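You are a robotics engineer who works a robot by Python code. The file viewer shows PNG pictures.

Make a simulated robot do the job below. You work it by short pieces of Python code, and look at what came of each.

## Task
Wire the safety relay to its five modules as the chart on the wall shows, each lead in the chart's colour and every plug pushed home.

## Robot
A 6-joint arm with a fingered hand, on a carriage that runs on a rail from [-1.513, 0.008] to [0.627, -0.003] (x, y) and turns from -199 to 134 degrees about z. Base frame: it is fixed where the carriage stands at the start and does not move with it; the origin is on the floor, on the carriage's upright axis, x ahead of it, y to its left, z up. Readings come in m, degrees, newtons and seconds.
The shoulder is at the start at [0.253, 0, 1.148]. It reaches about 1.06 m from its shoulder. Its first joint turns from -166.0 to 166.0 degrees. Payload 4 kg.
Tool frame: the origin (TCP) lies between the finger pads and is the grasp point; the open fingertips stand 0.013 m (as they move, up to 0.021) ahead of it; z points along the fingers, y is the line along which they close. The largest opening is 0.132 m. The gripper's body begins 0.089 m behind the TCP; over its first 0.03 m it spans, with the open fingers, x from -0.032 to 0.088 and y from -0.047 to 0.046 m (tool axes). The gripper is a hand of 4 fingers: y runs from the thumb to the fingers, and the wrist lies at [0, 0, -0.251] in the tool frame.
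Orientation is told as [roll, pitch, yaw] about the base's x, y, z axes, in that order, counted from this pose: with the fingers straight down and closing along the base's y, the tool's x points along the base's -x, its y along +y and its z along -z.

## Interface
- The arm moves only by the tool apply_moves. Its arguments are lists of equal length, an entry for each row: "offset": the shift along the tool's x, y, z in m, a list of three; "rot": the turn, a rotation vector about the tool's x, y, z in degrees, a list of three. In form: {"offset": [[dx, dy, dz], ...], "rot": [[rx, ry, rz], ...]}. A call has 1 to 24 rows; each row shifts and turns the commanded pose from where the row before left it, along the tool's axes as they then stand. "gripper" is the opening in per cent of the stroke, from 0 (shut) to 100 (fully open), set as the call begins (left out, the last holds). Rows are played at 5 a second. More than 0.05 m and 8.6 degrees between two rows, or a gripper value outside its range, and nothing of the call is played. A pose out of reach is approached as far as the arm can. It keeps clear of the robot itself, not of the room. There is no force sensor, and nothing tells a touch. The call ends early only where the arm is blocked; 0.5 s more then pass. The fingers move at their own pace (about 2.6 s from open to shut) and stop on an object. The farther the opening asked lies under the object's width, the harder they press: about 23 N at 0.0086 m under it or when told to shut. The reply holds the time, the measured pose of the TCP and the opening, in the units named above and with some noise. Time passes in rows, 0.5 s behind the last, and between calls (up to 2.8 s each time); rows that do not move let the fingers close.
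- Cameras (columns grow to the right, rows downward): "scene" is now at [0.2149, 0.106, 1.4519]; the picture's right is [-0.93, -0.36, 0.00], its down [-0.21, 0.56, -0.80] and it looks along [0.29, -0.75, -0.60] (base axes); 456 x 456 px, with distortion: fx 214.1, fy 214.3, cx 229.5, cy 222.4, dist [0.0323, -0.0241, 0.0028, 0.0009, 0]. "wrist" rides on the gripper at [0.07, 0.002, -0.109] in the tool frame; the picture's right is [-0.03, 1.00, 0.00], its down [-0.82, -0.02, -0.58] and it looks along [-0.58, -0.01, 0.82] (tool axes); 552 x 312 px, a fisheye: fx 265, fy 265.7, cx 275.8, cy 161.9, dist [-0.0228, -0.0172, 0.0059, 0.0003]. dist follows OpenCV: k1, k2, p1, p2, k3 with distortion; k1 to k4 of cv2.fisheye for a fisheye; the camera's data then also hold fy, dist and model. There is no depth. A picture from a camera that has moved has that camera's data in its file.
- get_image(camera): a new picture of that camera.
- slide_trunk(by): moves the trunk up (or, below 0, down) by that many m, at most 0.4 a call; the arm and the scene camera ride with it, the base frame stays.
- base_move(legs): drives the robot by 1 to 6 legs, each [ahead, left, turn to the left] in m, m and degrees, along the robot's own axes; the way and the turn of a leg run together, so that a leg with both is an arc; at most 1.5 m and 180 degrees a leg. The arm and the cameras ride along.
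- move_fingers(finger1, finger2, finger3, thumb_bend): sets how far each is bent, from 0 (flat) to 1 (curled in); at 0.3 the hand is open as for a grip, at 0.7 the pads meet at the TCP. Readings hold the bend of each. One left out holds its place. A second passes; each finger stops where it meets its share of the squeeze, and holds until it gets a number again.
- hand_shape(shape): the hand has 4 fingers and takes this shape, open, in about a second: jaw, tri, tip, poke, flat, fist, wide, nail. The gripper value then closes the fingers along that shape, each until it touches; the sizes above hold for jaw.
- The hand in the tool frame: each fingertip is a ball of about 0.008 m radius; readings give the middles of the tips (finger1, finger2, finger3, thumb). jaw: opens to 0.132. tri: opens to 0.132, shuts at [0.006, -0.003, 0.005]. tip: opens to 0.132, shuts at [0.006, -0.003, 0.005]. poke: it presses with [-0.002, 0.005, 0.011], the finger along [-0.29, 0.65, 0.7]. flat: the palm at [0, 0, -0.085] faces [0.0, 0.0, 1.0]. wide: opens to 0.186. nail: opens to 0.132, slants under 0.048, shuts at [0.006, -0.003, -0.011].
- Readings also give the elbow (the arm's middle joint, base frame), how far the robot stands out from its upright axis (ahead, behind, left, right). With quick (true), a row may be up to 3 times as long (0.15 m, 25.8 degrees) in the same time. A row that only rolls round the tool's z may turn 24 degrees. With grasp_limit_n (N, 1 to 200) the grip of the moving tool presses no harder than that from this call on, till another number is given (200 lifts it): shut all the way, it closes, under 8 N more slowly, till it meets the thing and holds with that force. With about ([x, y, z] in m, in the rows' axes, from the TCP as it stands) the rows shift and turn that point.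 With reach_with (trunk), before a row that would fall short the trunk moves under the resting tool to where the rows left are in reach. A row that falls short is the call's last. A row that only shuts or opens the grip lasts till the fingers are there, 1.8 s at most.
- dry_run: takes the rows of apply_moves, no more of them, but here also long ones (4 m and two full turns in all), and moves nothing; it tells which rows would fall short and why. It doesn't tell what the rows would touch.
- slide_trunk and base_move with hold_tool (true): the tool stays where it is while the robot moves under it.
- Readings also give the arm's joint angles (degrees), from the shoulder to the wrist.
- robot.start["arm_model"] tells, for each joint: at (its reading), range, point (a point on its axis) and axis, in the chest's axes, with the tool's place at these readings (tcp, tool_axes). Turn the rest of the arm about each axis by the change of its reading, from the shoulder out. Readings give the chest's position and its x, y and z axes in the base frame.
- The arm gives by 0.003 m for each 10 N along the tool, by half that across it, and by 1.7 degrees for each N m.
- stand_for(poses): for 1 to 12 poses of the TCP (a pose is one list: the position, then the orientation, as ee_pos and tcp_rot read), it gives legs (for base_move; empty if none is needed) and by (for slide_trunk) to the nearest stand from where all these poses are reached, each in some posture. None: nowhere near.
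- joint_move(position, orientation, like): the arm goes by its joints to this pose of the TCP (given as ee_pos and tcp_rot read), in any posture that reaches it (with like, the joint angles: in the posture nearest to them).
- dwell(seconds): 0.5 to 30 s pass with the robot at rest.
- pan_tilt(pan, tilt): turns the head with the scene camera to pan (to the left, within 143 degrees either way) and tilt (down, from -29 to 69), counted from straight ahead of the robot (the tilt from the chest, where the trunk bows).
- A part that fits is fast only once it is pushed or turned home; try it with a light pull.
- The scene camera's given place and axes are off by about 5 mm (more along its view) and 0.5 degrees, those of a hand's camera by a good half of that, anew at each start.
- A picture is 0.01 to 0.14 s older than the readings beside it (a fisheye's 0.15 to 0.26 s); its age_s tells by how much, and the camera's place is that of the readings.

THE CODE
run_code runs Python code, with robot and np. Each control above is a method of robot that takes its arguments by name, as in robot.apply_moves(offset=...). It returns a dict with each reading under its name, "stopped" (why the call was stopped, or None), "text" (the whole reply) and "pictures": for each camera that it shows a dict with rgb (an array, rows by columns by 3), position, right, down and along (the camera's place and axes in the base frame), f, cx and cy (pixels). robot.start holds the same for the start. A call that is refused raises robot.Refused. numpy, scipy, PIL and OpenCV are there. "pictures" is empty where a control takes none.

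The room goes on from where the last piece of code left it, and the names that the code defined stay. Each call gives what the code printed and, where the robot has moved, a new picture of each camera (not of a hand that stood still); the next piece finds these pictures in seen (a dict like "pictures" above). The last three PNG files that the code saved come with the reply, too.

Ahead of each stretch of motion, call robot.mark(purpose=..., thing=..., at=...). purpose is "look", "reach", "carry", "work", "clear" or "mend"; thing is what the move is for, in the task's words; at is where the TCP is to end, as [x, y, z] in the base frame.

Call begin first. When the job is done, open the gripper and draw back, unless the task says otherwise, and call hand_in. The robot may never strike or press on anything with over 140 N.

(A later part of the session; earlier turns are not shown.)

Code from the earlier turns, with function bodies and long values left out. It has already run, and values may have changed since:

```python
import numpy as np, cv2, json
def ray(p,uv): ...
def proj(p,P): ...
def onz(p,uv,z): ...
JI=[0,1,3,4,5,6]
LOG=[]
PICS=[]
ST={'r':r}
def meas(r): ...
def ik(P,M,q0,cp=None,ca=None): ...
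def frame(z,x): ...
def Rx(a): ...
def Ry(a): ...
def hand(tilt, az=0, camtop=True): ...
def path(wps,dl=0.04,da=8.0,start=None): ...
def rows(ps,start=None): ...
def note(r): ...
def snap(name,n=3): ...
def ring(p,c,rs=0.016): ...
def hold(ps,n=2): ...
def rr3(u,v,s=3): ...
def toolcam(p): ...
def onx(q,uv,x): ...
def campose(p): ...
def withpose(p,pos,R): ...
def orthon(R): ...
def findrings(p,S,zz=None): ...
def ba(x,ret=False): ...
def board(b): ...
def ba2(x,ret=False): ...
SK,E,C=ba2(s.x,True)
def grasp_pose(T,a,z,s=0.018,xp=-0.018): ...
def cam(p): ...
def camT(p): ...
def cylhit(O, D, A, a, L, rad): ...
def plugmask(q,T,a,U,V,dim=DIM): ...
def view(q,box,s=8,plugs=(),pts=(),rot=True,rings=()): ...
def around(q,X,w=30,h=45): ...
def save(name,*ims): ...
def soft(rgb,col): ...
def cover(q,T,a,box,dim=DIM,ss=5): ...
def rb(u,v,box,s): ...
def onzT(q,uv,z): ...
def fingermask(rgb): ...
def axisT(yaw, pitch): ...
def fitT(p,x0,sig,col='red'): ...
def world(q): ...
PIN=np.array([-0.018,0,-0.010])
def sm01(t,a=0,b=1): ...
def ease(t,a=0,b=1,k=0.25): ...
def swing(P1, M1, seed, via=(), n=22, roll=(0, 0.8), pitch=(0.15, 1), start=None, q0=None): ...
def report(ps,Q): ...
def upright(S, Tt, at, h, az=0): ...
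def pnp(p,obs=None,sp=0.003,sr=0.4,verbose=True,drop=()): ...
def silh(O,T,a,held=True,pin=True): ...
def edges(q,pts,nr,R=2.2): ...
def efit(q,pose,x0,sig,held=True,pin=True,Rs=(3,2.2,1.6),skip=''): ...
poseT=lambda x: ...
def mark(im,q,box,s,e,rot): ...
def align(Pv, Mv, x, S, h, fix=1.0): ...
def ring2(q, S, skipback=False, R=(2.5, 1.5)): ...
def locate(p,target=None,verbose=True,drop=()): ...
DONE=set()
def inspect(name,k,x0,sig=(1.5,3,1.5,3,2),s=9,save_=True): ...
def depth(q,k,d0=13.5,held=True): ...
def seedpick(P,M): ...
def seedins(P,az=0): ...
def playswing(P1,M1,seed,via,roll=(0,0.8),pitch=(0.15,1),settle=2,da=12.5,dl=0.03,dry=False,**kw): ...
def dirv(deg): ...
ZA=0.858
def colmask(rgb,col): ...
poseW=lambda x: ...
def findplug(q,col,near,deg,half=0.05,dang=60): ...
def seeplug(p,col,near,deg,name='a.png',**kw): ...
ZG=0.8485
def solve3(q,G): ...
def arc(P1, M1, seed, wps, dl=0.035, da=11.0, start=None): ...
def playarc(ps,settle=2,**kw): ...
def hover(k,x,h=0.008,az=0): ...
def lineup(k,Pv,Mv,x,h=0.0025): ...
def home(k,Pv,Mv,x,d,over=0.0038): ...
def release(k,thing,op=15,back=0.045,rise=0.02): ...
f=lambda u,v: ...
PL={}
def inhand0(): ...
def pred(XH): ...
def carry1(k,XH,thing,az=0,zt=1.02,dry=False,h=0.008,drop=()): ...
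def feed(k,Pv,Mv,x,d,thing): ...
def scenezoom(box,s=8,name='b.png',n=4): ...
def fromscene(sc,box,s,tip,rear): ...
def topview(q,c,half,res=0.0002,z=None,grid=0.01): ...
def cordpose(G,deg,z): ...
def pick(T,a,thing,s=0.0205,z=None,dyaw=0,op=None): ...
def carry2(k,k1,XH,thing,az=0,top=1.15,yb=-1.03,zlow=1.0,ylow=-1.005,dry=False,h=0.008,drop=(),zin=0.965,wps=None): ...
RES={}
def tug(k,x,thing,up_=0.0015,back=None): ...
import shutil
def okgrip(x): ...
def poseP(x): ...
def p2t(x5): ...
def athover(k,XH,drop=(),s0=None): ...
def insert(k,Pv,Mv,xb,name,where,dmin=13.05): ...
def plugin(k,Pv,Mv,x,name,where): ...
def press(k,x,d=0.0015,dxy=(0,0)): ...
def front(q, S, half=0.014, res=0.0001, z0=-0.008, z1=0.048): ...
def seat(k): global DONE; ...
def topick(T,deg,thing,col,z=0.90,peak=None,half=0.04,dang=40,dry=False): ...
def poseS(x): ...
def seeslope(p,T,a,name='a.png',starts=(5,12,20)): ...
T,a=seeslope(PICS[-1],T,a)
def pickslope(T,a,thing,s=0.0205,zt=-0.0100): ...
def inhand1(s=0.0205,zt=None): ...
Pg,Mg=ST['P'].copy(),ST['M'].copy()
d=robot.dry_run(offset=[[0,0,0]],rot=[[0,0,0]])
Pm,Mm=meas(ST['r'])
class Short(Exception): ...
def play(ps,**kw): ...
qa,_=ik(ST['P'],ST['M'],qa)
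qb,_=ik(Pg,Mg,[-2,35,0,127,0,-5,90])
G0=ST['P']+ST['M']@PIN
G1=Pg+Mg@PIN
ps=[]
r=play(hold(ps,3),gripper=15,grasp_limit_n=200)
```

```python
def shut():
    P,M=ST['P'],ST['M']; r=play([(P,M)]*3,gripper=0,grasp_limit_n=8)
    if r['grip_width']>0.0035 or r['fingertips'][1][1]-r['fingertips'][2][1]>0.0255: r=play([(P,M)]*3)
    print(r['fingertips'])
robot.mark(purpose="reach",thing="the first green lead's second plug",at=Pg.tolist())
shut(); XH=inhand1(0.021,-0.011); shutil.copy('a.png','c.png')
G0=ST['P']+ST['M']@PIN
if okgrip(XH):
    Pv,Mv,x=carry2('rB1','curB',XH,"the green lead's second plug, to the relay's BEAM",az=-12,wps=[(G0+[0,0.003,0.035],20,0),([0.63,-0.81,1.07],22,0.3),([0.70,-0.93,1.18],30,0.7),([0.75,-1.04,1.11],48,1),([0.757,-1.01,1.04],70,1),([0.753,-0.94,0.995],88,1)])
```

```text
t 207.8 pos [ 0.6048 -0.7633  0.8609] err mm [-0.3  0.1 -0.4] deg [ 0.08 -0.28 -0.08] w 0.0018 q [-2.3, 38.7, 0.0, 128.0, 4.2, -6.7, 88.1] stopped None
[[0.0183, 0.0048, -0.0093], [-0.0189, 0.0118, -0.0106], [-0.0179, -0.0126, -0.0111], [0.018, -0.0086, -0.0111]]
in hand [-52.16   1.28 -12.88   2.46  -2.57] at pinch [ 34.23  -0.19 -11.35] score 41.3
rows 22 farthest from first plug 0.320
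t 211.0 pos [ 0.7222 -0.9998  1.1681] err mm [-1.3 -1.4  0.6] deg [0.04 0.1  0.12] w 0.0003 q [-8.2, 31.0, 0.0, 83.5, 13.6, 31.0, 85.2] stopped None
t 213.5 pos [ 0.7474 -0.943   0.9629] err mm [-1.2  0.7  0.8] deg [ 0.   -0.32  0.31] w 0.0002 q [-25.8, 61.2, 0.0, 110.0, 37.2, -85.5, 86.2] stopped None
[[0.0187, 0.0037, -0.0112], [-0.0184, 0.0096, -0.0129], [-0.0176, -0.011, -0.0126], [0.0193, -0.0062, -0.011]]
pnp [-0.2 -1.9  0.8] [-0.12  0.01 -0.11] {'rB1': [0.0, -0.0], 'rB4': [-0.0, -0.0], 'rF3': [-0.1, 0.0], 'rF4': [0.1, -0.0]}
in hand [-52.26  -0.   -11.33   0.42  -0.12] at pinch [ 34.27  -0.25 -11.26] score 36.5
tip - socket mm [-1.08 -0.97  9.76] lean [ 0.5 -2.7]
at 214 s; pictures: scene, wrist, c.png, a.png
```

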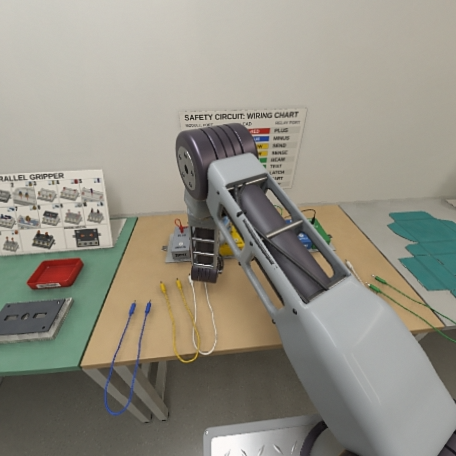

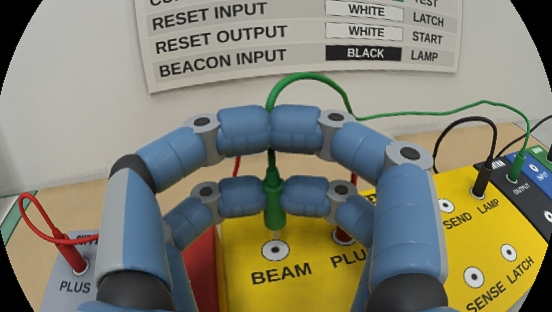

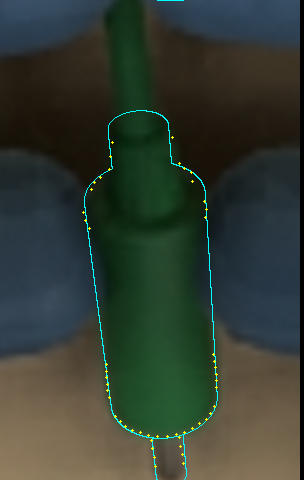

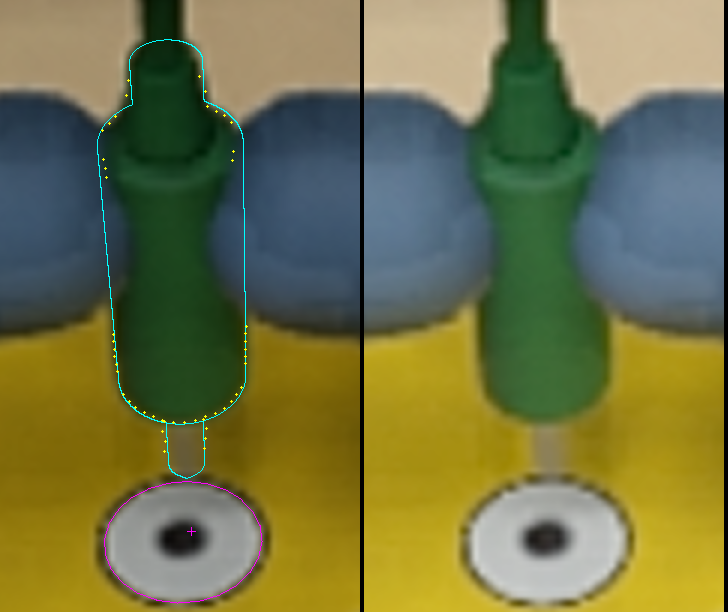

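```python
def insert(k,Pv,Mv,xb,name,where,dmin=13.0):
    ST['bias']=float(np.clip(ST['r']['ee_pos'][2]-ST['P'][2],-0.0015,0.0015))*0.7
    dd,Pv,Mv,x2=feed(k,Pv,Mv,xb,0.007,"push the %s plug into %s"%(name,where))
    if dd<3.0 or abs(x2[0]-xb[0])>2.2: print('NOT IN'); return False
    over=float(np.clip(0.0062+(5.6-dd)*0.0008,0.0058,0.008))
    dd,Pv,x2=home(k,Pv,Mv,xb,0.007,over=over)
    for i in range(3):
        lag=ST['r']['ee_pos'][2]-ST['P'][2]-ST['bias']
        if lag>0.0058 and dd>13.15: break
        z0=Pv[2]; dd=press(k,xb,0.0015); Pv=ST['Pv']
        if z0-Pv[2]<0.0005: break
    if dd<dmin: print('NOT HOME'); return False
    d2=tug(k,xb,"check the %s plug in %s with a light pull"%(name,where)); print('RESULT',k,dd,d2); RES[k]=(dd,d2); return d2>12.9
def press(k,x,d=0.0015,dxy=(0,0)):
    r=play(hold(path([(ST['P']+[dxy[0],dxy[1],-d],None,0.0016)]),3))
    q,Pv,Mv,x2=inspect('press_'+k,k,x,s=6); dd=depth(q,k); ST['Pv']=Pv; print('depth',dd,'hand z',Pv[2].round(4)); return dd
_pnp=pnp
def pnp(p,obs=None,sp=0.003,sr=0.4,verbose=True,drop=()):
    q,Pv,Mv,obs=_pnp(p,obs,sp,sr,False,drop)
    if verbose: print('rings',list(obs),'worst px %.1f'%max(np.abs(proj(q,SK[k])[0]-uv).max() for k,uv in obs.items()))
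    return q,Pv,Mv,obs
ok=plugin('rB1',Pv,Mv,x,'green',"the relay's BEAM")
```

```text
tip - socket mm [-1.16 -1.36  9.78] lean deg [ 0.5 -2.7]
t 214.6 pos [ 0.7505 -0.9446  0.9543] err mm [ 0.2  0.2 -0.7] deg [-0.13 -0.13  0.2 ] w 0.0002 q [-25.9, 61.0, 0.0, 109.8, 37.6, -82.8, 84.6] stopped None
rings ['rB1', 'rB4', 'rF3', 'rF4'] worst px 0.1
in hand [-52.27   0.09 -10.96   0.6    0.08]
tip - socket mm [ 0.16 -0.61  1.56]
tip - socket mm [ 0.16 -0.61  1.56] lean deg [-0.5 -0.2]
t 216.3 pos [ 0.7499 -0.9442  0.9464] err mm [-0.2 -0.  -0. ] deg [-0.02 -0.09  0.2 ] w 0.0002 q [-25.9, 61.9, 0.0, 109.5, 37.5, -83.2, 85.1] stopped None
[[0.0187, 0.0037, -0.0112], [-0.0184, 0.0096, -0.0129], [-0.0176, -0.011, -0.0126], [0.0193, -0.0062, -0.011]]
rings ['rB1', 'rB4', 'resB', 'rF3', 'rF4'] worst px 0.1
in hand [-52.62  -0.5  -11.14  -0.06  -0.33]
tip - socket mm [ 0.11  0.28 -5.59] lean [0.3 0.1] | unslipped [-0.5   0.22 -5.24]
depth 5.9 hand z 0.9485
t 218.2 pos [ 0.7495 -0.944   0.9391] err mm [-1.   0.3  5.7] deg [-0.18 -0.22  0.1 ] w 0.0003 q [-25.9, 63.1, 0.0, 108.6, 37.5, -83.6, 85.3] stopped None
[[0.0187, 0.0037, -0.0112], [-0.0184, 0.0096, -0.0129], [-0.0176, -0.011, -0.0126], [0.0193, -0.0062, -0.011]]
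rings ['rB1', 'rB4', 'rF3', 'rF4'] worst px 0.1
in hand [-51.95   0.3  -11.61   0.87  -1.07]
tip - socket mm [  0.08   0.53 -13.39] lean [-0.4  0.9] | unslipped [  0.16  -0.15 -13.7 ]
depth 13.75 hand z 0.9401
t 218.8 pos [ 0.7495 -0.9429  0.939 ] err mm [-1.   1.4 -0.3] deg [ 0.08 -0.13  0.2 ] w 0.0003 q [-25.9, 62.8, 0.0, 108.9, 37.5, -83.3, 85.2] stopped None
t 220.1 pos [ 0.7495 -0.9428  0.9407] err mm [-1.   1.5 -0.4] deg [ 0.07 -0.13  0.  ] w 0.0013 q [-26.0, 62.8, 0.0, 109.0, 37.6, -83.4, 85.2] stopped None
[[0.0182, 0.0062, -0.0091], [-0.0173, 0.0112, -0.0113], [-0.0183, -0.0113, -0.011], [0.018, -0.008, -0.0097]]
rings ['rB1', 'rB4', 'resB', 'rF3', 'rF4'] worst px 0.1
after pull: depth 13.61 hand z 0.9409
RESULT rB1 13.75 13.61
at 220 s; pictures: scene, wrist, a.png, b.png
```

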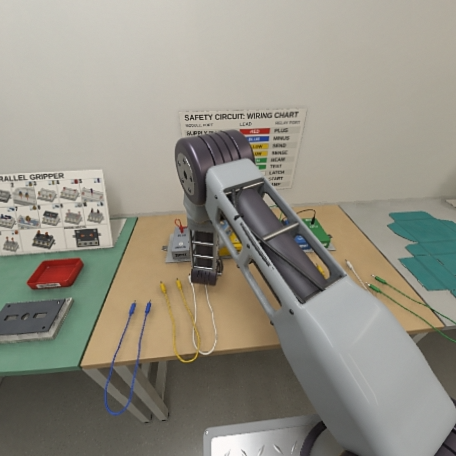

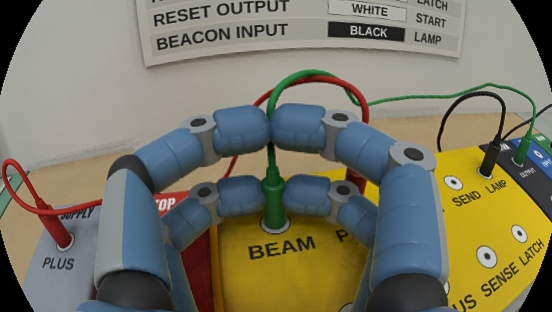

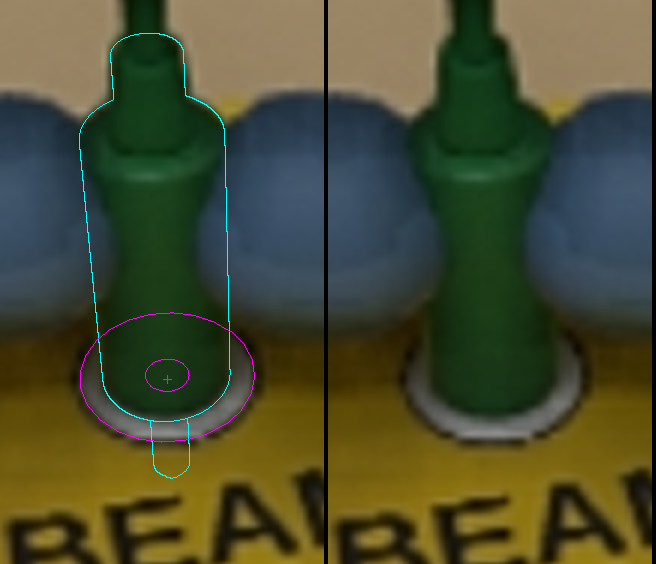

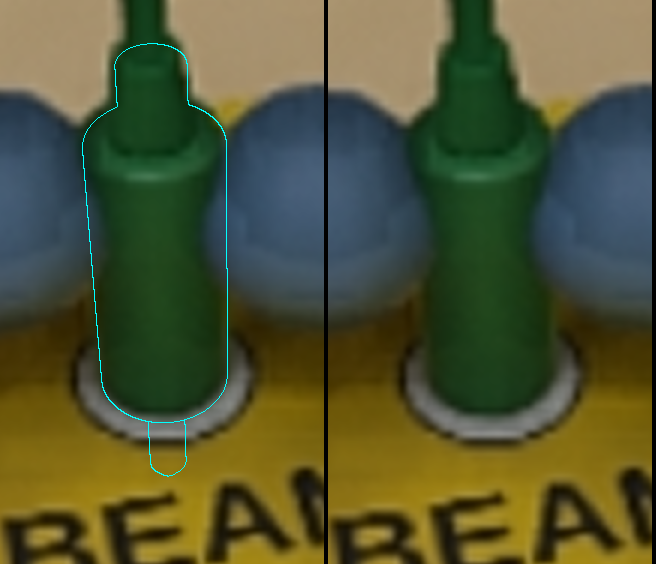

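```python
def release(k,thing,op=15,back=0.045,rise=0.02,name='c.png'):
    P0=ST['P'].copy(); M0=ST['M']; h=M0[:,2]*[1,1,0]; h/=np.linalg.norm(h); P1=P0-h*back+[0,0,rise]
    robot.mark(purpose="clear",thing=thing,at=P1.tolist())
    r=play(hold([(P0-[0,0,0.0008],M0)]*2+path([(P0-h*0.02,None,0.007),(P1,None,0.012)]),2),gripper=op,grasp_limit_n=200)
    p=snap('after_'+k,4); p['done']=set(DONE); im=seat(k); DONE.add(k); save(name,im[::2,::2],p['rgb'][16:296])
release('rB1',"the green plug in the relay's BEAM")
T,a=topick(*PL['y1R'],"the first yellow lead's plug",'yellow',half=0.02)
```

```text
t 222.9 pos [ 0.7599 -0.8996  0.961 ] err mm [ 0.1  0.7 -0.1] deg [-0.13 -0.13  0.2 ] w 0.0196 q [-29.4, 59.0, 0.0, 116.3, 40.8, -86.6, 87.2] stopped None
rB1 by foot [13.66  0.09  0.05] by shoulder [14.    0.12  0.1 ] elev 42.5
t 227.9 pos [ 0.8879 -0.6955  0.8995] err mm [-0.8  0.9 -0.5] deg [ 0.44 -0.08  0.22] w 0.0196 q [-34.4, 39.5, 0.0, 108.9, 0.5, 31.9, -72.7] stopped None
yellow plug [ 903.  -749.8  -70.8] score 326 in tool [-56.7  -0.8  41.1]
at 228 s; pictures: scene, wrist, c.png, a.png
```

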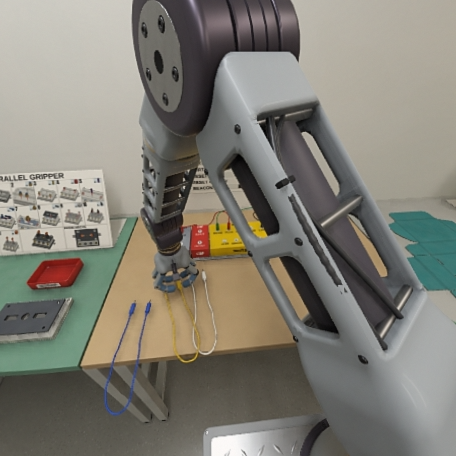

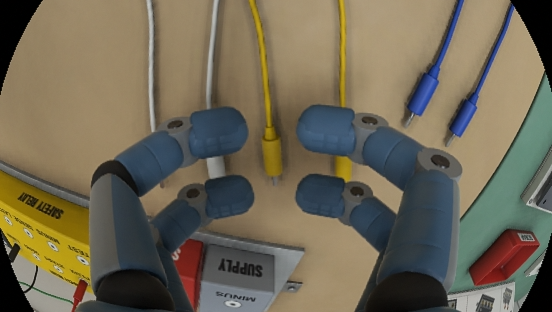

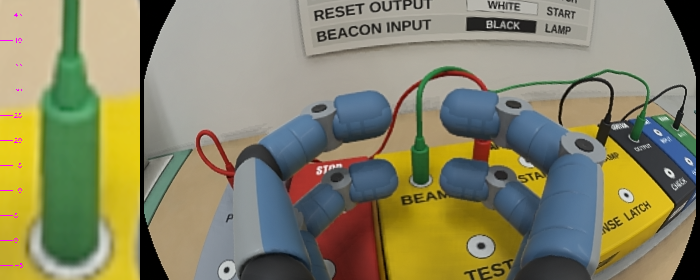

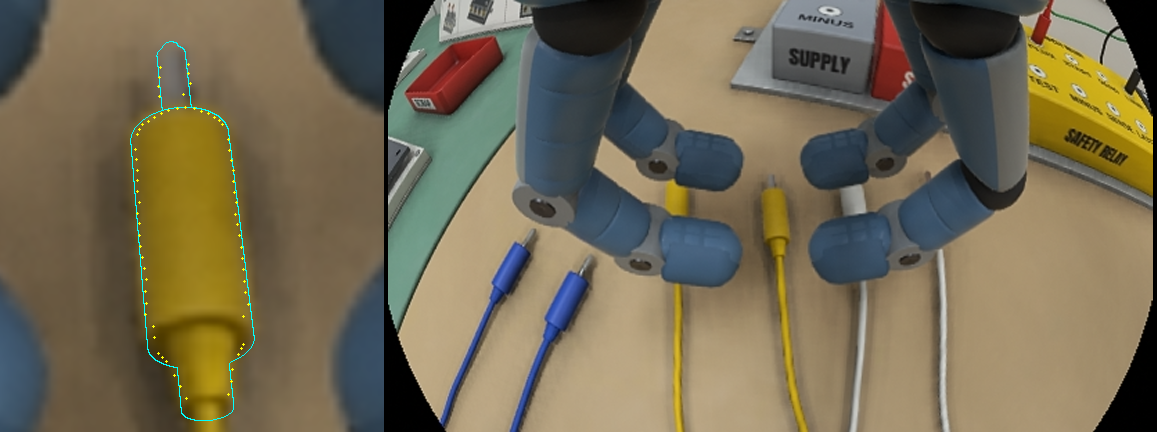

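```python
def inhand0(): return inhand1(0.0205)
XH=pick(T,a,"the first yellow lead's plug",z=0.8485); shutil.copy('a.png','c.png')
if okgrip(XH): Pv,Mv,x=carry1('stopB',XH,"the yellow lead's plug, to STOP INPUT",az=0,zt=1.04)
```

```text
t 230.0 pos [ 0.8846 -0.7004  0.8528] err mm [-1.   0.5  4.3] deg [-0.48  0.47  0.05] w 0.0201 q [-34.3, 44.8, 0.0, 108.3, -1.4, 26.8, -74.3] stopped None
[[0.0182, 0.0184, -0.0118], [-0.0183, 0.0175, -0.0106], [-0.0182, -0.0171, -0.0118], [0.0181, -0.0186, -0.0107]]
t 231.9 pos [ 0.8846 -0.7009  0.8532] err mm [-1.   0.   4.7] deg [-0.45  0.37  0.15] w 0.0 q [-34.2, 44.7, 0.0, 108.3, -1.3, 26.8, -74.5] stopped None
[[0.0181, 0.0042, -0.0092], [-0.0181, 0.0117, -0.0104], [-0.0176, -0.0113, -0.0129], [0.0181, -0.0044, -0.0103]]
in hand [-50.47   0.65  -6.06   1.09   3.73] at pinch [32.55  0.03 -8.17] score 26.9
t 235.4 pos [ 0.8733 -0.8345  1.0319] err mm [-1.5 -0.1  0.4] deg [ 0.26 -0.23 -0.1 ] w 0.0 q [-25.3, 29.7, 0.0, 104.8, 9.1, 21.5, 37.9] stopped None
t 238.4 pos [ 0.8195 -0.942   0.9592] err mm [-1.9  1.4 -0.2] deg [ 0.27 -0.04  0.1 ] w 0.0 q [-28.2, 58.0, 0.0, 110.9, 28.4, -76.2, 84.6] stopped None
[[0.0179, 0.0043, -0.0096], [-0.0178, 0.004, -0.015], [-0.0174, -0.0063, -0.0152], [0.0188, -0.0042, -0.0096]]
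rings ['stopB', 'rB3', 'rB4', 'rF2', 'rF3'] worst px 0.1
in hand [-50.16   1.43 -13.98   1.77  -7.92] at pinch [32.49  0.44 -9.51] score 6.7
tip - socket mm [-3.88  8.47 10.22] lean [-2.  11.7]
at 238 s; pictures: scene, wrist, c.png, a.png
```

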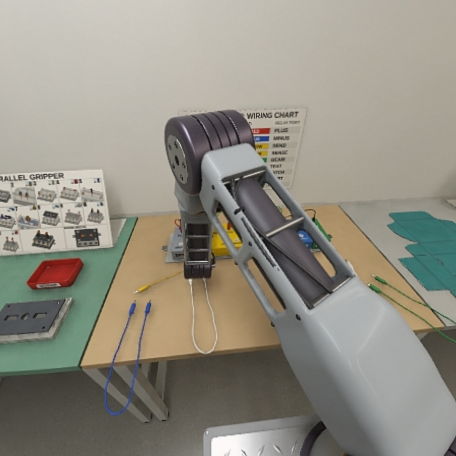

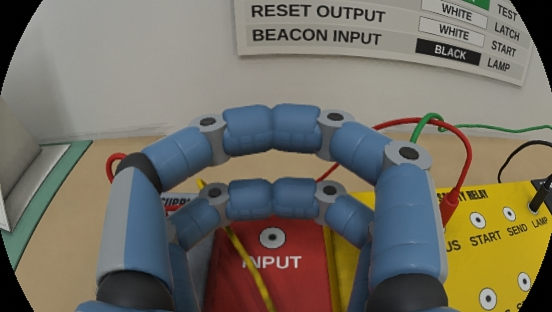

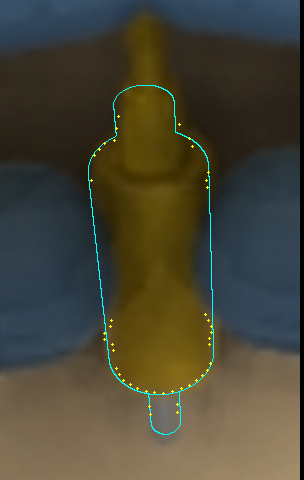

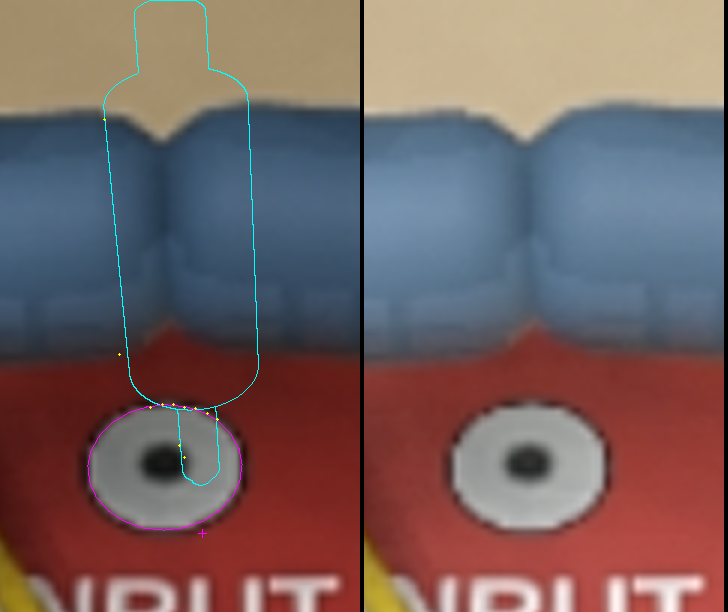

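```python
P1=np.array([0.84,-0.955,1.03]); M1=hand(50,8)
robot.mark(purpose="mend",thing="the dropped yellow plug",at=P1.tolist())
G0=ST['P']+ST['M']@PIN
ps,Q=arc(P1,M1,[-22,42,0,100,20,-15,88],[(G0+[0,0.005,0.04],80,0.2)],dl=0.03,da=8); report(ps[-2:],Q[-2:])
r=playarc(ps,settle=3,gripper=15)
pp=snap('find'); save('a.png',cv2.resize(pp['rgb'],None,fx=2.5,fy=2.5,interpolation=cv2.INTER_CUBIC))
```

```text
[ 0.836 -0.935  1.023] wrist z 1.189 [-24.  37. 105.  49. -17.  53.] 0.074 36.1
[ 0.837 -0.936  1.023] wrist z 1.191 [-24.  37. 104.  49. -16.  52.] 0.001 1.1
t 240.9 pos [ 0.8379 -0.9541  1.0295] err mm [-2.1  0.9 -0.5] deg [0.28 0.17 0.05] w 0.0199 q [-24.0, 37.3, 0.0, 104.0, 50.2, -15.3, 50.8] stopped None
at 241 s; pictures: scene, wrist, a.png
```

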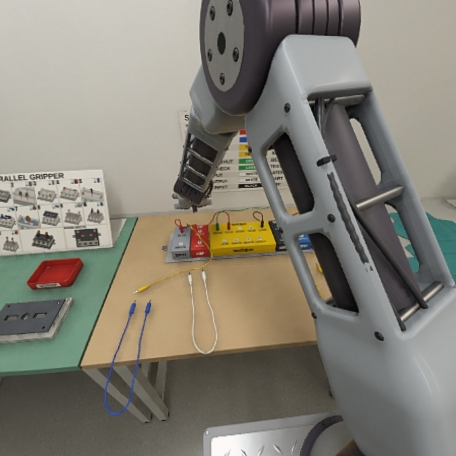

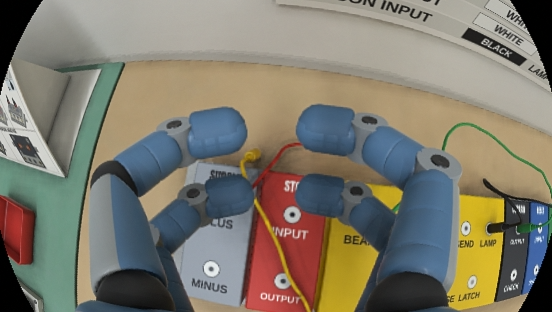

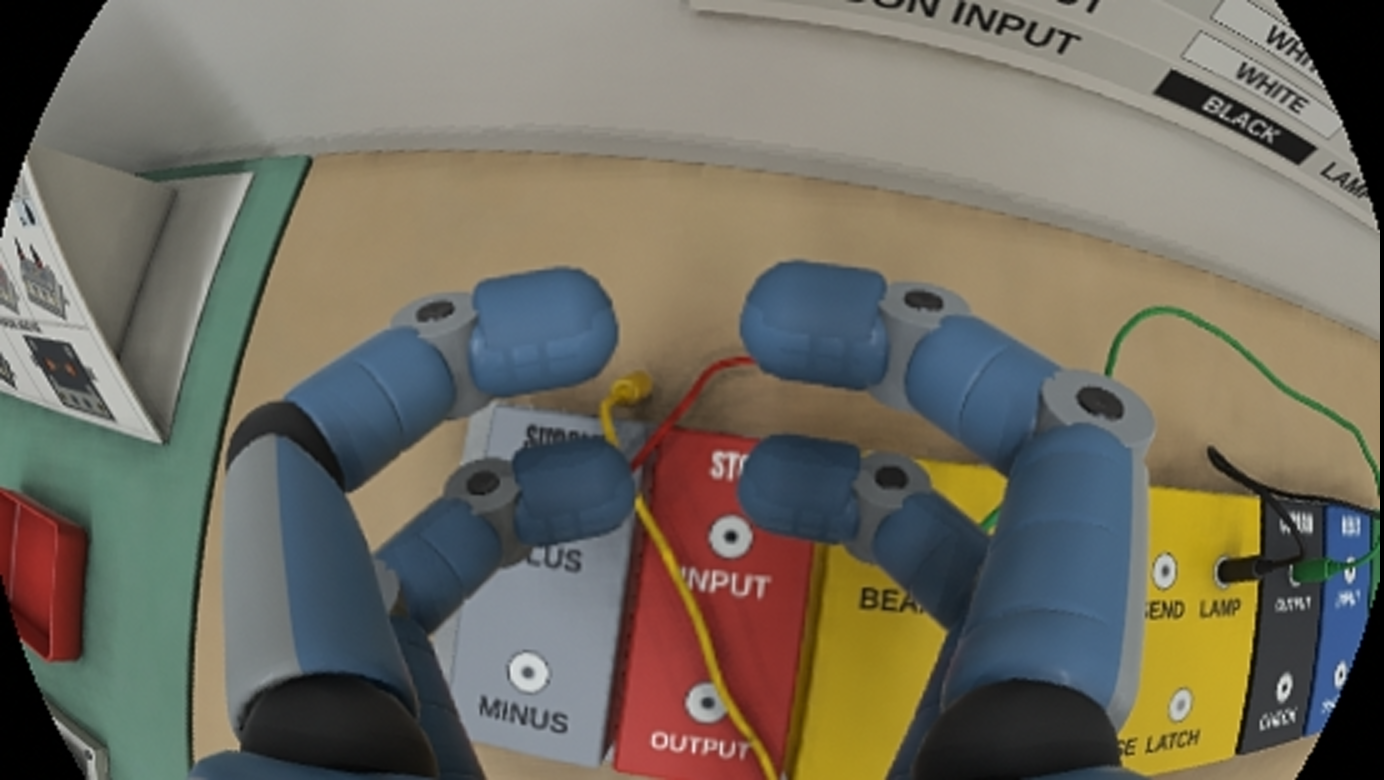

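```python
qA=locate(PICS[-1],verbose=True)[0]; pB=[p for p in PICS if p['name']=='hov_stopB'][-1]; qB=locate(pB,verbose=True)[0]
def trace(q,col,rows_,u0,u1):
    m=colmask(q['rgb'],col); out=[]
    for v in rows_:
        us=np.where(m[v,u0:u1])[0]+u0
        if 0<len(us)<12: out.append((us.mean(),v))
    return np.array(out)
tA=trace(qA,'yellow',range(204,310,2),250,315); tB=trace(qB,'yellow',range(228,311,2),222,290)
dB=ray(qB,tB); from scipy.interpolate import interp1d
for uv in tA[::5]:
    zs=np.arange(0.895,0.94,0.0005); X=np.array([onz(qA,[uv],z)[0] for z in zs]); pr=proj(qB,X)
    ok_=(pr[:,1]>tB[0,1])&(pr[:,1]<tB[-1,1])
    if ok_.any():
        e=np.abs(pr[:,0]-np.interp(pr[:,1],tB[:,1],tB[:,0])); e[~ok_]=99; j=e.argmin(); print(uv,X[j],round(e[j],1),'flat',onz(qA,[uv],0.903)[0])
    else: print(uv,'flat',onz(qA,[uv],0.903)[0])
sc=scenezoom((125,200,245,310),8)
```

```text
rings ['stopB', 'rB4', 'supF', 'stopF', 'rF4', 'curF'] worst px 0.1
rings ['stopB', 'rB3', 'rB4', 'rF2', 'rF3'] worst px 0.1
[257. 204.] [ 0.8553 -0.9414  0.903 ] 7.8 flat [ 0.8553 -0.9414  0.903 ]
[262. 214.] [ 0.8483 -0.932   0.916 ] 2.3 flat [ 0.8493 -0.9326  0.903 ]
[268. 224.] [ 0.8416 -0.9237  0.918 ] 0.1 flat [ 0.8424 -0.9239  0.903 ]
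[272.5 234. ] [ 0.8365 -0.9154  0.918 ] 0.0 flat [ 0.837  -0.9151  0.903 ]
[277. 244.] [ 0.8314 -0.907   0.918 ] 0.0 flat [ 0.8315 -0.9062  0.903 ]
[281. 254.] [ 0.8267 -0.8984  0.917 ] 0.0 flat [ 0.8266 -0.8971  0.903 ]
[284. 264.] [ 0.8229 -0.8895  0.9155] 0.0 flat [ 0.8225 -0.8879  0.903 ]
[288. 274.] [ 0.8184 -0.8815  0.9205] 4.3 flat [ 0.8175 -0.8786  0.903 ]
[293. 284.] [ 0.8139 -0.8761  0.9365] 14.8 flat [ 0.8115 -0.8692  0.903 ]
[300. 294.] flat [ 0.8035 -0.8598  0.903 ]
[307.3333 304.    ] flat [ 0.795  -0.8501  0.903 ]
at 241 s; pictures: b.png
```

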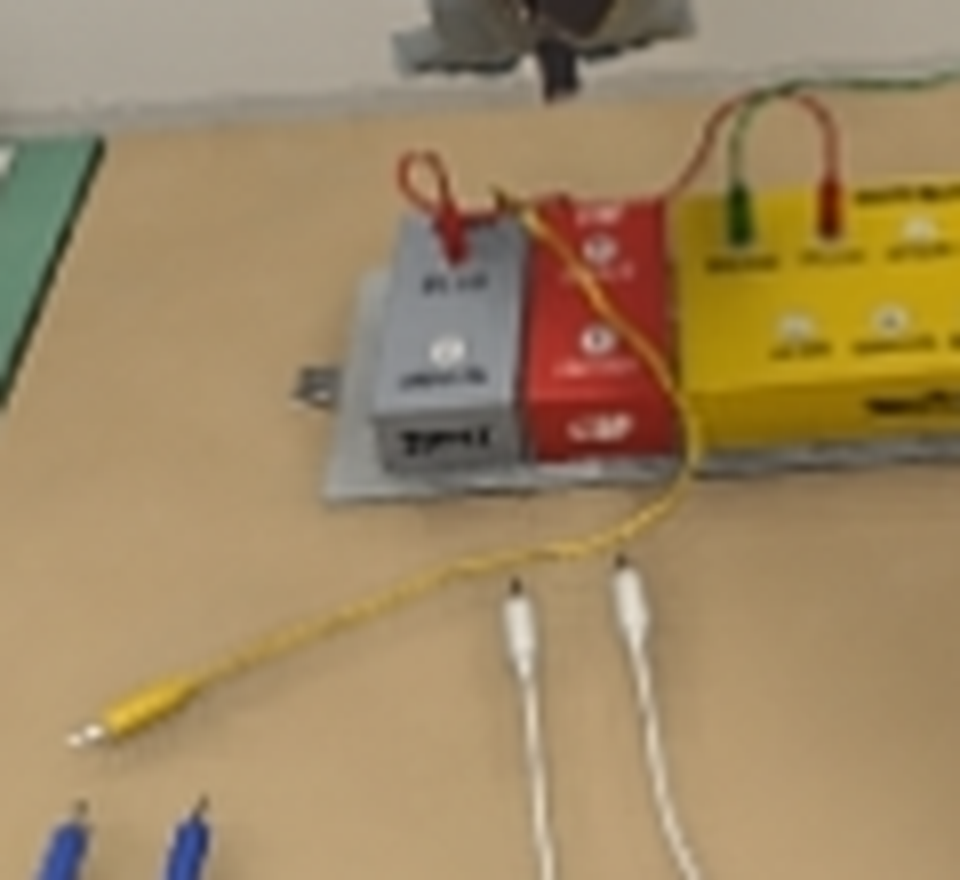

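```python
P1,M1=cordpose(np.array([0.8385,-0.9185]),-62,0.945)
robot.mark(purpose="mend",thing="the yellow cord across the STOP module",at=[P1[0],P1[1],0.906])
G0=ST['P']+ST['M']@PIN; G1=P1+M1@PIN
ps,Q=arc(P1,M1,seedpick(P1,M1),[([0.835,-0.915,1.03],15,0.45),([0.837,-0.915,1.0],2,0.92)],dl=0.03,da=12)
o,ro=rows(ps); print(Q[:,JI].round(0)[::2],np.linalg.norm(ro,axis=1).max())
r=playarc(ps,settle=3)
pp=snap('cord2'); qC=cam(pp); save('a.png',view(qC,(150,40,400,290),3.0.__int__(),pts=[[0.8385,-0.9185,0.9175],[0.8229,-0.8895,0.9155]],rot=True))
```

```text
[[-24.  37. 104.  49. -14.  51.]
 [-22.  36. 102.  42.  -4.  42.]
 [-19.  36.  98.  34.  11.  29.]
 [-19.  37.  93.  26.  23.  14.]
 [-19.  39.  89.  20.  33.  -1.]
 [-19.  40.  85.  14.  40. -18.]
 [-20.  42.  82.  10.  46. -37.]
 [-20.  44.  79.   7.  51. -57.]
 [-20.  46.  76.   3.  55. -77.]
 [-21.  50.  74.   1.  55. -94.]
 [-21.  52.  73.   0.  55. -98.]] 11.513767859530633
t 245.8 pos [ 0.8271 -0.9021  0.9458] err mm [-2.9  0.5  0.8] deg [0.  0.  0.2] w 0.0199 q [-20.6, 51.7, 0.0, 73.3, 0.2, 55.0, -98.1] stopped None
at 246 s; pictures: scene, wrist, a.png
```

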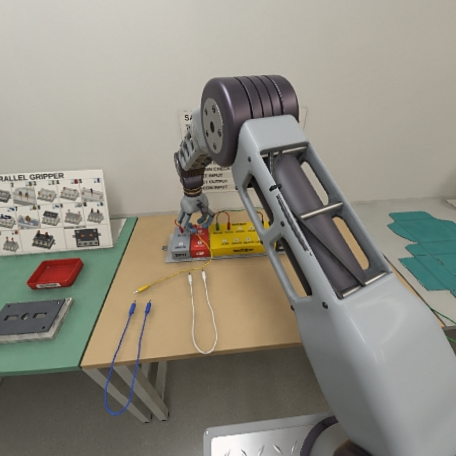

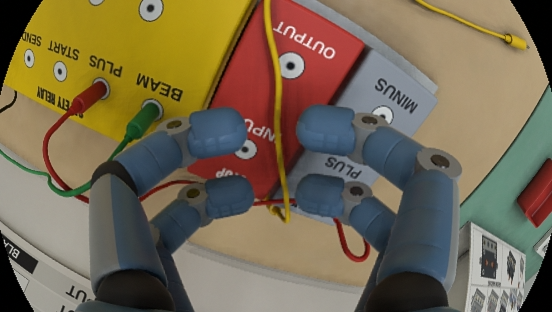

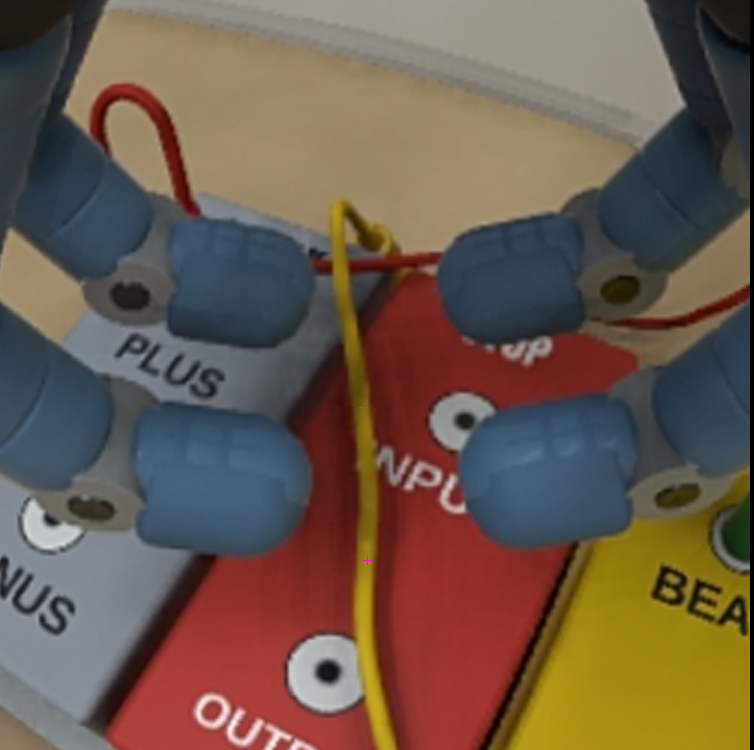

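```python
qC=locate(pp)[0]; tC=trace(qC,'yellow',range(60,205,2),262,300); hs=[]
for uv in tA[5:31:5]:
    zs=np.arange(0.895,0.94,0.0005); X=np.array([onz(qA,[uv],z)[0] for z in zs]); pr=proj(qC,X)
    e=np.abs(pr[:,0]-np.interp(pr[:,1],tC[:,1],tC[:,0])); j=e.argmin(); print(X[j],e[[0,j,-1]].round(1))
P1=ST['P']+[0.0022,0.001,0]; P1[2]=0.9045; M1=ST['M']
r=play(hold(path([(P1+[0,0,0.015],M1,0.012),(P1,M1,0.005)]),1))
r=play([(P1,M1)]*3,gripper=0,grasp_limit_n=15); print(r['fingertips'])
M2=Rx(-18)@M1
r=play(hold(path([(P1+[0.006,-0.012,0.04],M1,0.012),(P1+[0.018,-0.04,0.12],Rx(-10)@M1,0.018),(P1+[0.012,-0.035,0.22],M2,0.02)]),3))
sc=scenezoom((125,140,265,310),6)
```

```text
rings ['rB3', 'rB4', 'stopF', 'rF1'] worst px 0.1
[ 0.8475 -0.9315  0.926 ] [4.2 0.  3.7]
[ 0.8416 -0.9237  0.918 ] [2.7 0.  3.9]
[ 0.8365 -0.9154  0.9185] [3.  0.  4.2]
[ 0.8314 -0.9071  0.9195] [1.4 0.  3.5]
[ 0.8265 -0.8969  0.9005] [0.2 0.  2.3]
[ 0.8235 -0.8922  0.9365] [0.7 0.  0.2]
t 247.4 pos [ 0.8308 -0.9011  0.9042] err mm [-1.4  0.5 -0.3] deg [0.  0.  0.2] w 0.0199 q [-20.9, 54.8, 0.0, 73.9, 0.2, 51.3, -97.8] stopped None
t 249.3 pos [ 0.8308 -0.9011  0.9043] err mm [-1.4  0.5 -0.2] deg [-0.09 -0.05  0.2 ] w 0.0001 q [-20.9, 54.8, 0.0, 73.9, 0.2, 51.3, -97.8] stopped None
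[[0.0183, 0.0034, -0.0112], [-0.0181, 0.0072, -0.0111], [-0.0182, -0.0055, -0.0111], [0.0177, -0.0059, -0.0116]]
t 253.0 pos [ 0.8414 -0.9384  1.123 ] err mm [-2.8 -1.8 -1.5] deg [ 0.29 -0.03 -0.06] w 0.0001 q [-22.9, 37.5, 0.0, 73.3, -8.3, 52.9, -91.6] stopped None
at 253 s; pictures: scene, wrist, b.png
```

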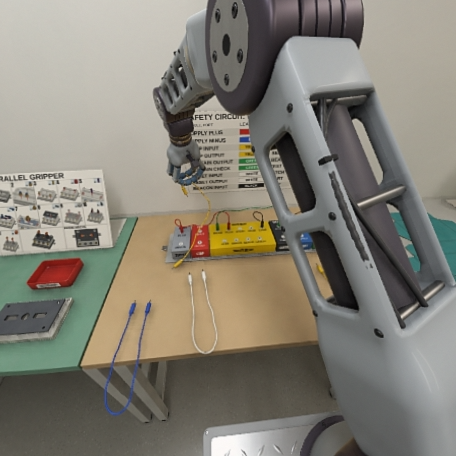

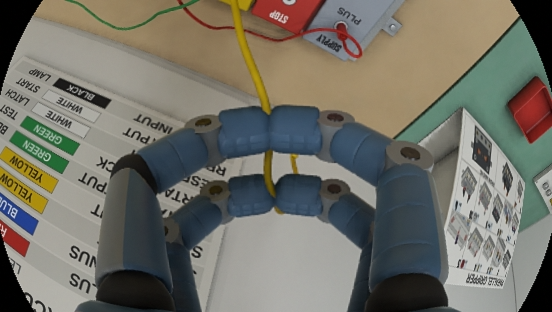

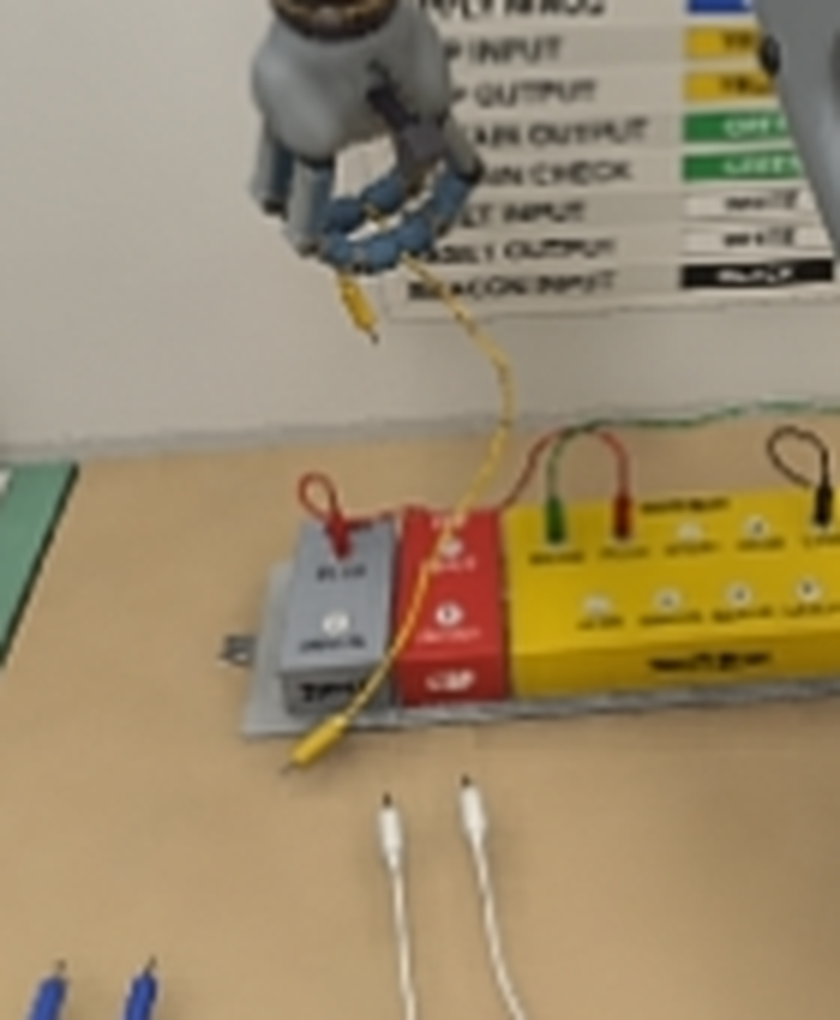

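```python
Mg=frame([0,0,-1],-dirv(-100)); Mm=frame([0,0,-1],-dirv(-80))
robot.mark(purpose="mend",thing="lay the yellow lead back on the bench",at=[0.715,-0.61,0.856])
r=play(hold(path([(np.array([0.90,-0.80,1.125]),Rx(-8)@M1,0.025),(np.array([0.925,-0.66,1.12]),Mm,0.025),(np.array([0.86,-0.615,1.07]),Mm,0.025),(np.array([0.73,-0.665,0.99]),Mg,0.025)]),2))
sc=scenezoom((125,220,285,370),5)
```

```text
t 258.4 pos [ 0.7282 -0.6656  0.989 ] err mm [-1.8 -0.6 -1. ] deg [ 0.39 -0.07  0.3 ] w 0.0001 q [-19.0, 21.0, 0.0, 124.9, 0.3, 34.5, -62.0] stopped None
t 258.7 pos [ 0.7283 -0.6656  0.9891] err mm [-1.7 -0.6 -0.9] deg [ 0.39 -0.07  0.3 ] w 0.0001 q [-19.0, 21.0, 0.0, 124.8, 0.3, 34.5, -61.9] stopped None
at 259 s; pictures: scene, wrist, b.png
```

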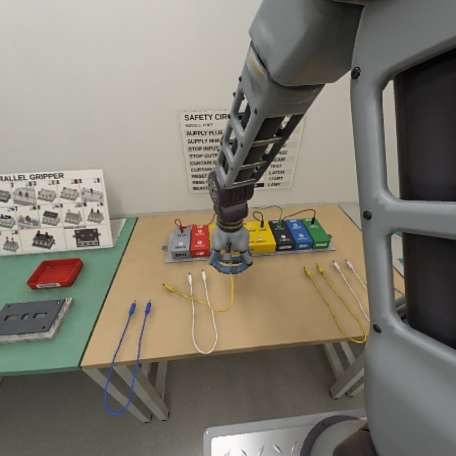

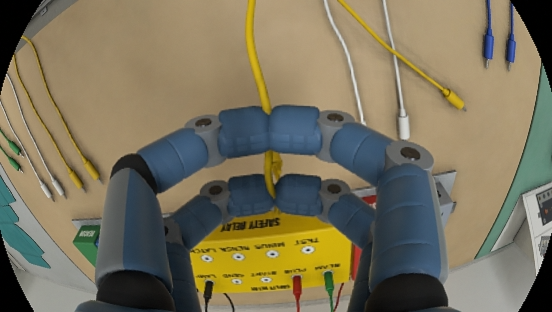

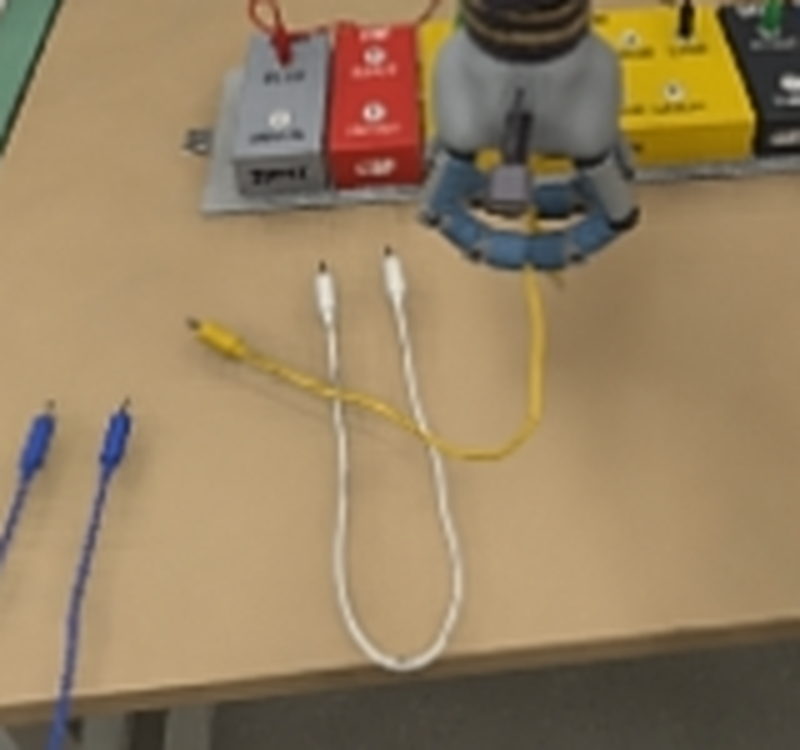

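```python
r=play(hold(path([(np.array([0.725,-0.67,0.955]),Mg,0.015),(np.array([0.73,-0.635,0.90]),Mg,0.015),(np.array([0.738,-0.598,0.857]),Mg,0.014)]),1))
P1,M1=grasp_pose(np.array([0.70,-0.735,ZA]),dirv(-108),0.90,0.0205)
robot.mark(purpose="reach",thing="the first yellow lead's plug",at=[P1[0],P1[1],ZG])
r=play([(ST['P'],Mg)]*2+hold(path([(ST['P']+[0,0,0.03],None,0.015),(P1,M1,0.022)]),3),gripper=15,grasp_limit_n=200)
p=snap('pre_yellow'); T,a=seeplug(p,'yellow',[0.705,-0.71],-108,half=0.04,dang=60)
```

```text
t 264.0 pos [ 0.7357 -0.5981  0.8573] err mm [-2.3 -0.1  0.3] deg [-0.1   0.02  0.2 ] w 0.0001 q [-23.5, 34.7, 0.0, 136.6, -0.4, 8.7, -56.8] stopped None
t 267.2 pos [ 0.7147 -0.6841  0.8994] err mm [-1.5  1.  -0.6] deg [ 0.41 -0.34  0.2 ] w 0.0205 q [-16.3, 32.8, 0.0, 124.4, 0.7, 23.0, -57.1] stopped None
yellow plug [ 637.3 -659.2 -140.6] score 187 in tool [ -0.3 -81.5  41.1]
at 267 s; pictures: scene, wrist, a.png
```

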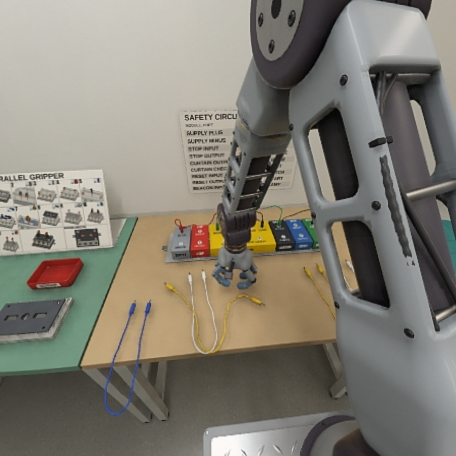

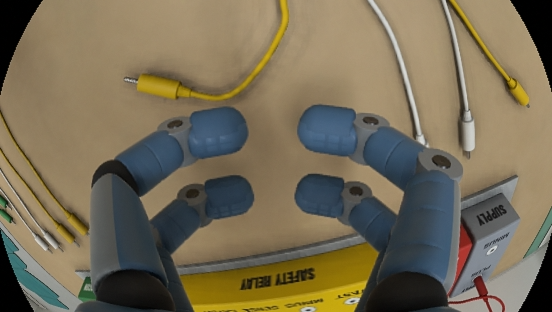

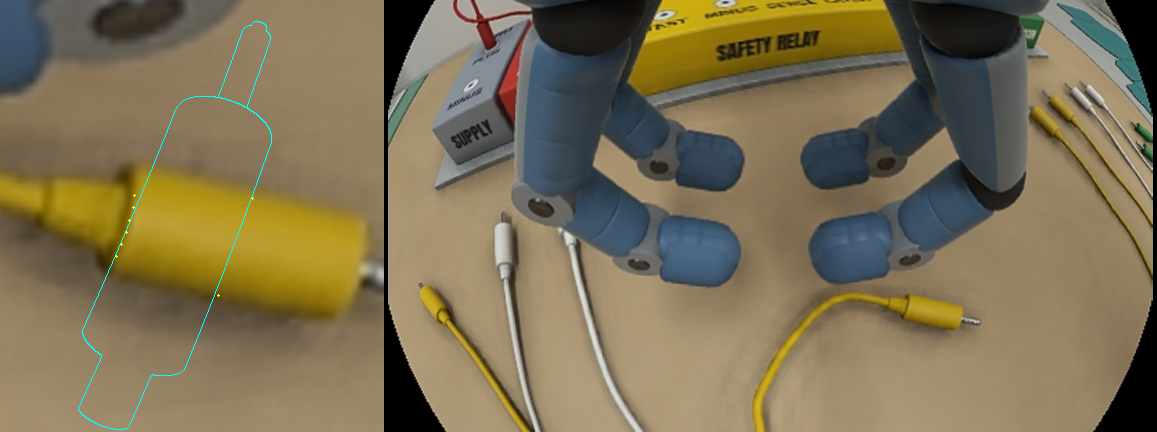

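```python
T,a=seeplug(p,'yellow',[0.64,-0.635],152,half=0.04,dang=30)
def over(T,a,col,z=0.885):
    P1,M1=grasp_pose(T,a,z,0.0205); deg=np.degrees(np.arctan2(a[1],a[0]))
    G0=ST['P']+ST['M']@PIN; G1=P1+M1@PIN
    ps,Q=arc(P1,M1,seedpick(P1,M1),[(G0*0.4+G1*0.6+[0,0,0.005],0,0.55)],dl=0.03,da=12)
    r=playarc(ps,settle=3); p=snap('pre_'+col); return seeplug(p,col,(T-a*0.028)[:2],deg,half=0.015,dang=16)
T,a=over(T,a,'yellow')
```

```text
yellow plug [ 631.8 -621.7  143.5] score 323 in tool [ 33.7 -98.2  41.4]
t 270.5 pos [ 0.6734 -0.6525  0.8857] err mm [-0.5  0.4  0.7] deg [ 0.24 -0.18  0.14] w 0.0205 q [-11.9, 32.2, 0.0, 131.2, 0.5, 16.9, 47.4] stopped None
yellow plug [ 630.6 -621.   143.6] score 329 in tool [-53.2   0.2  27.7]
at 271 s; pictures: scene, wrist, a.png
```

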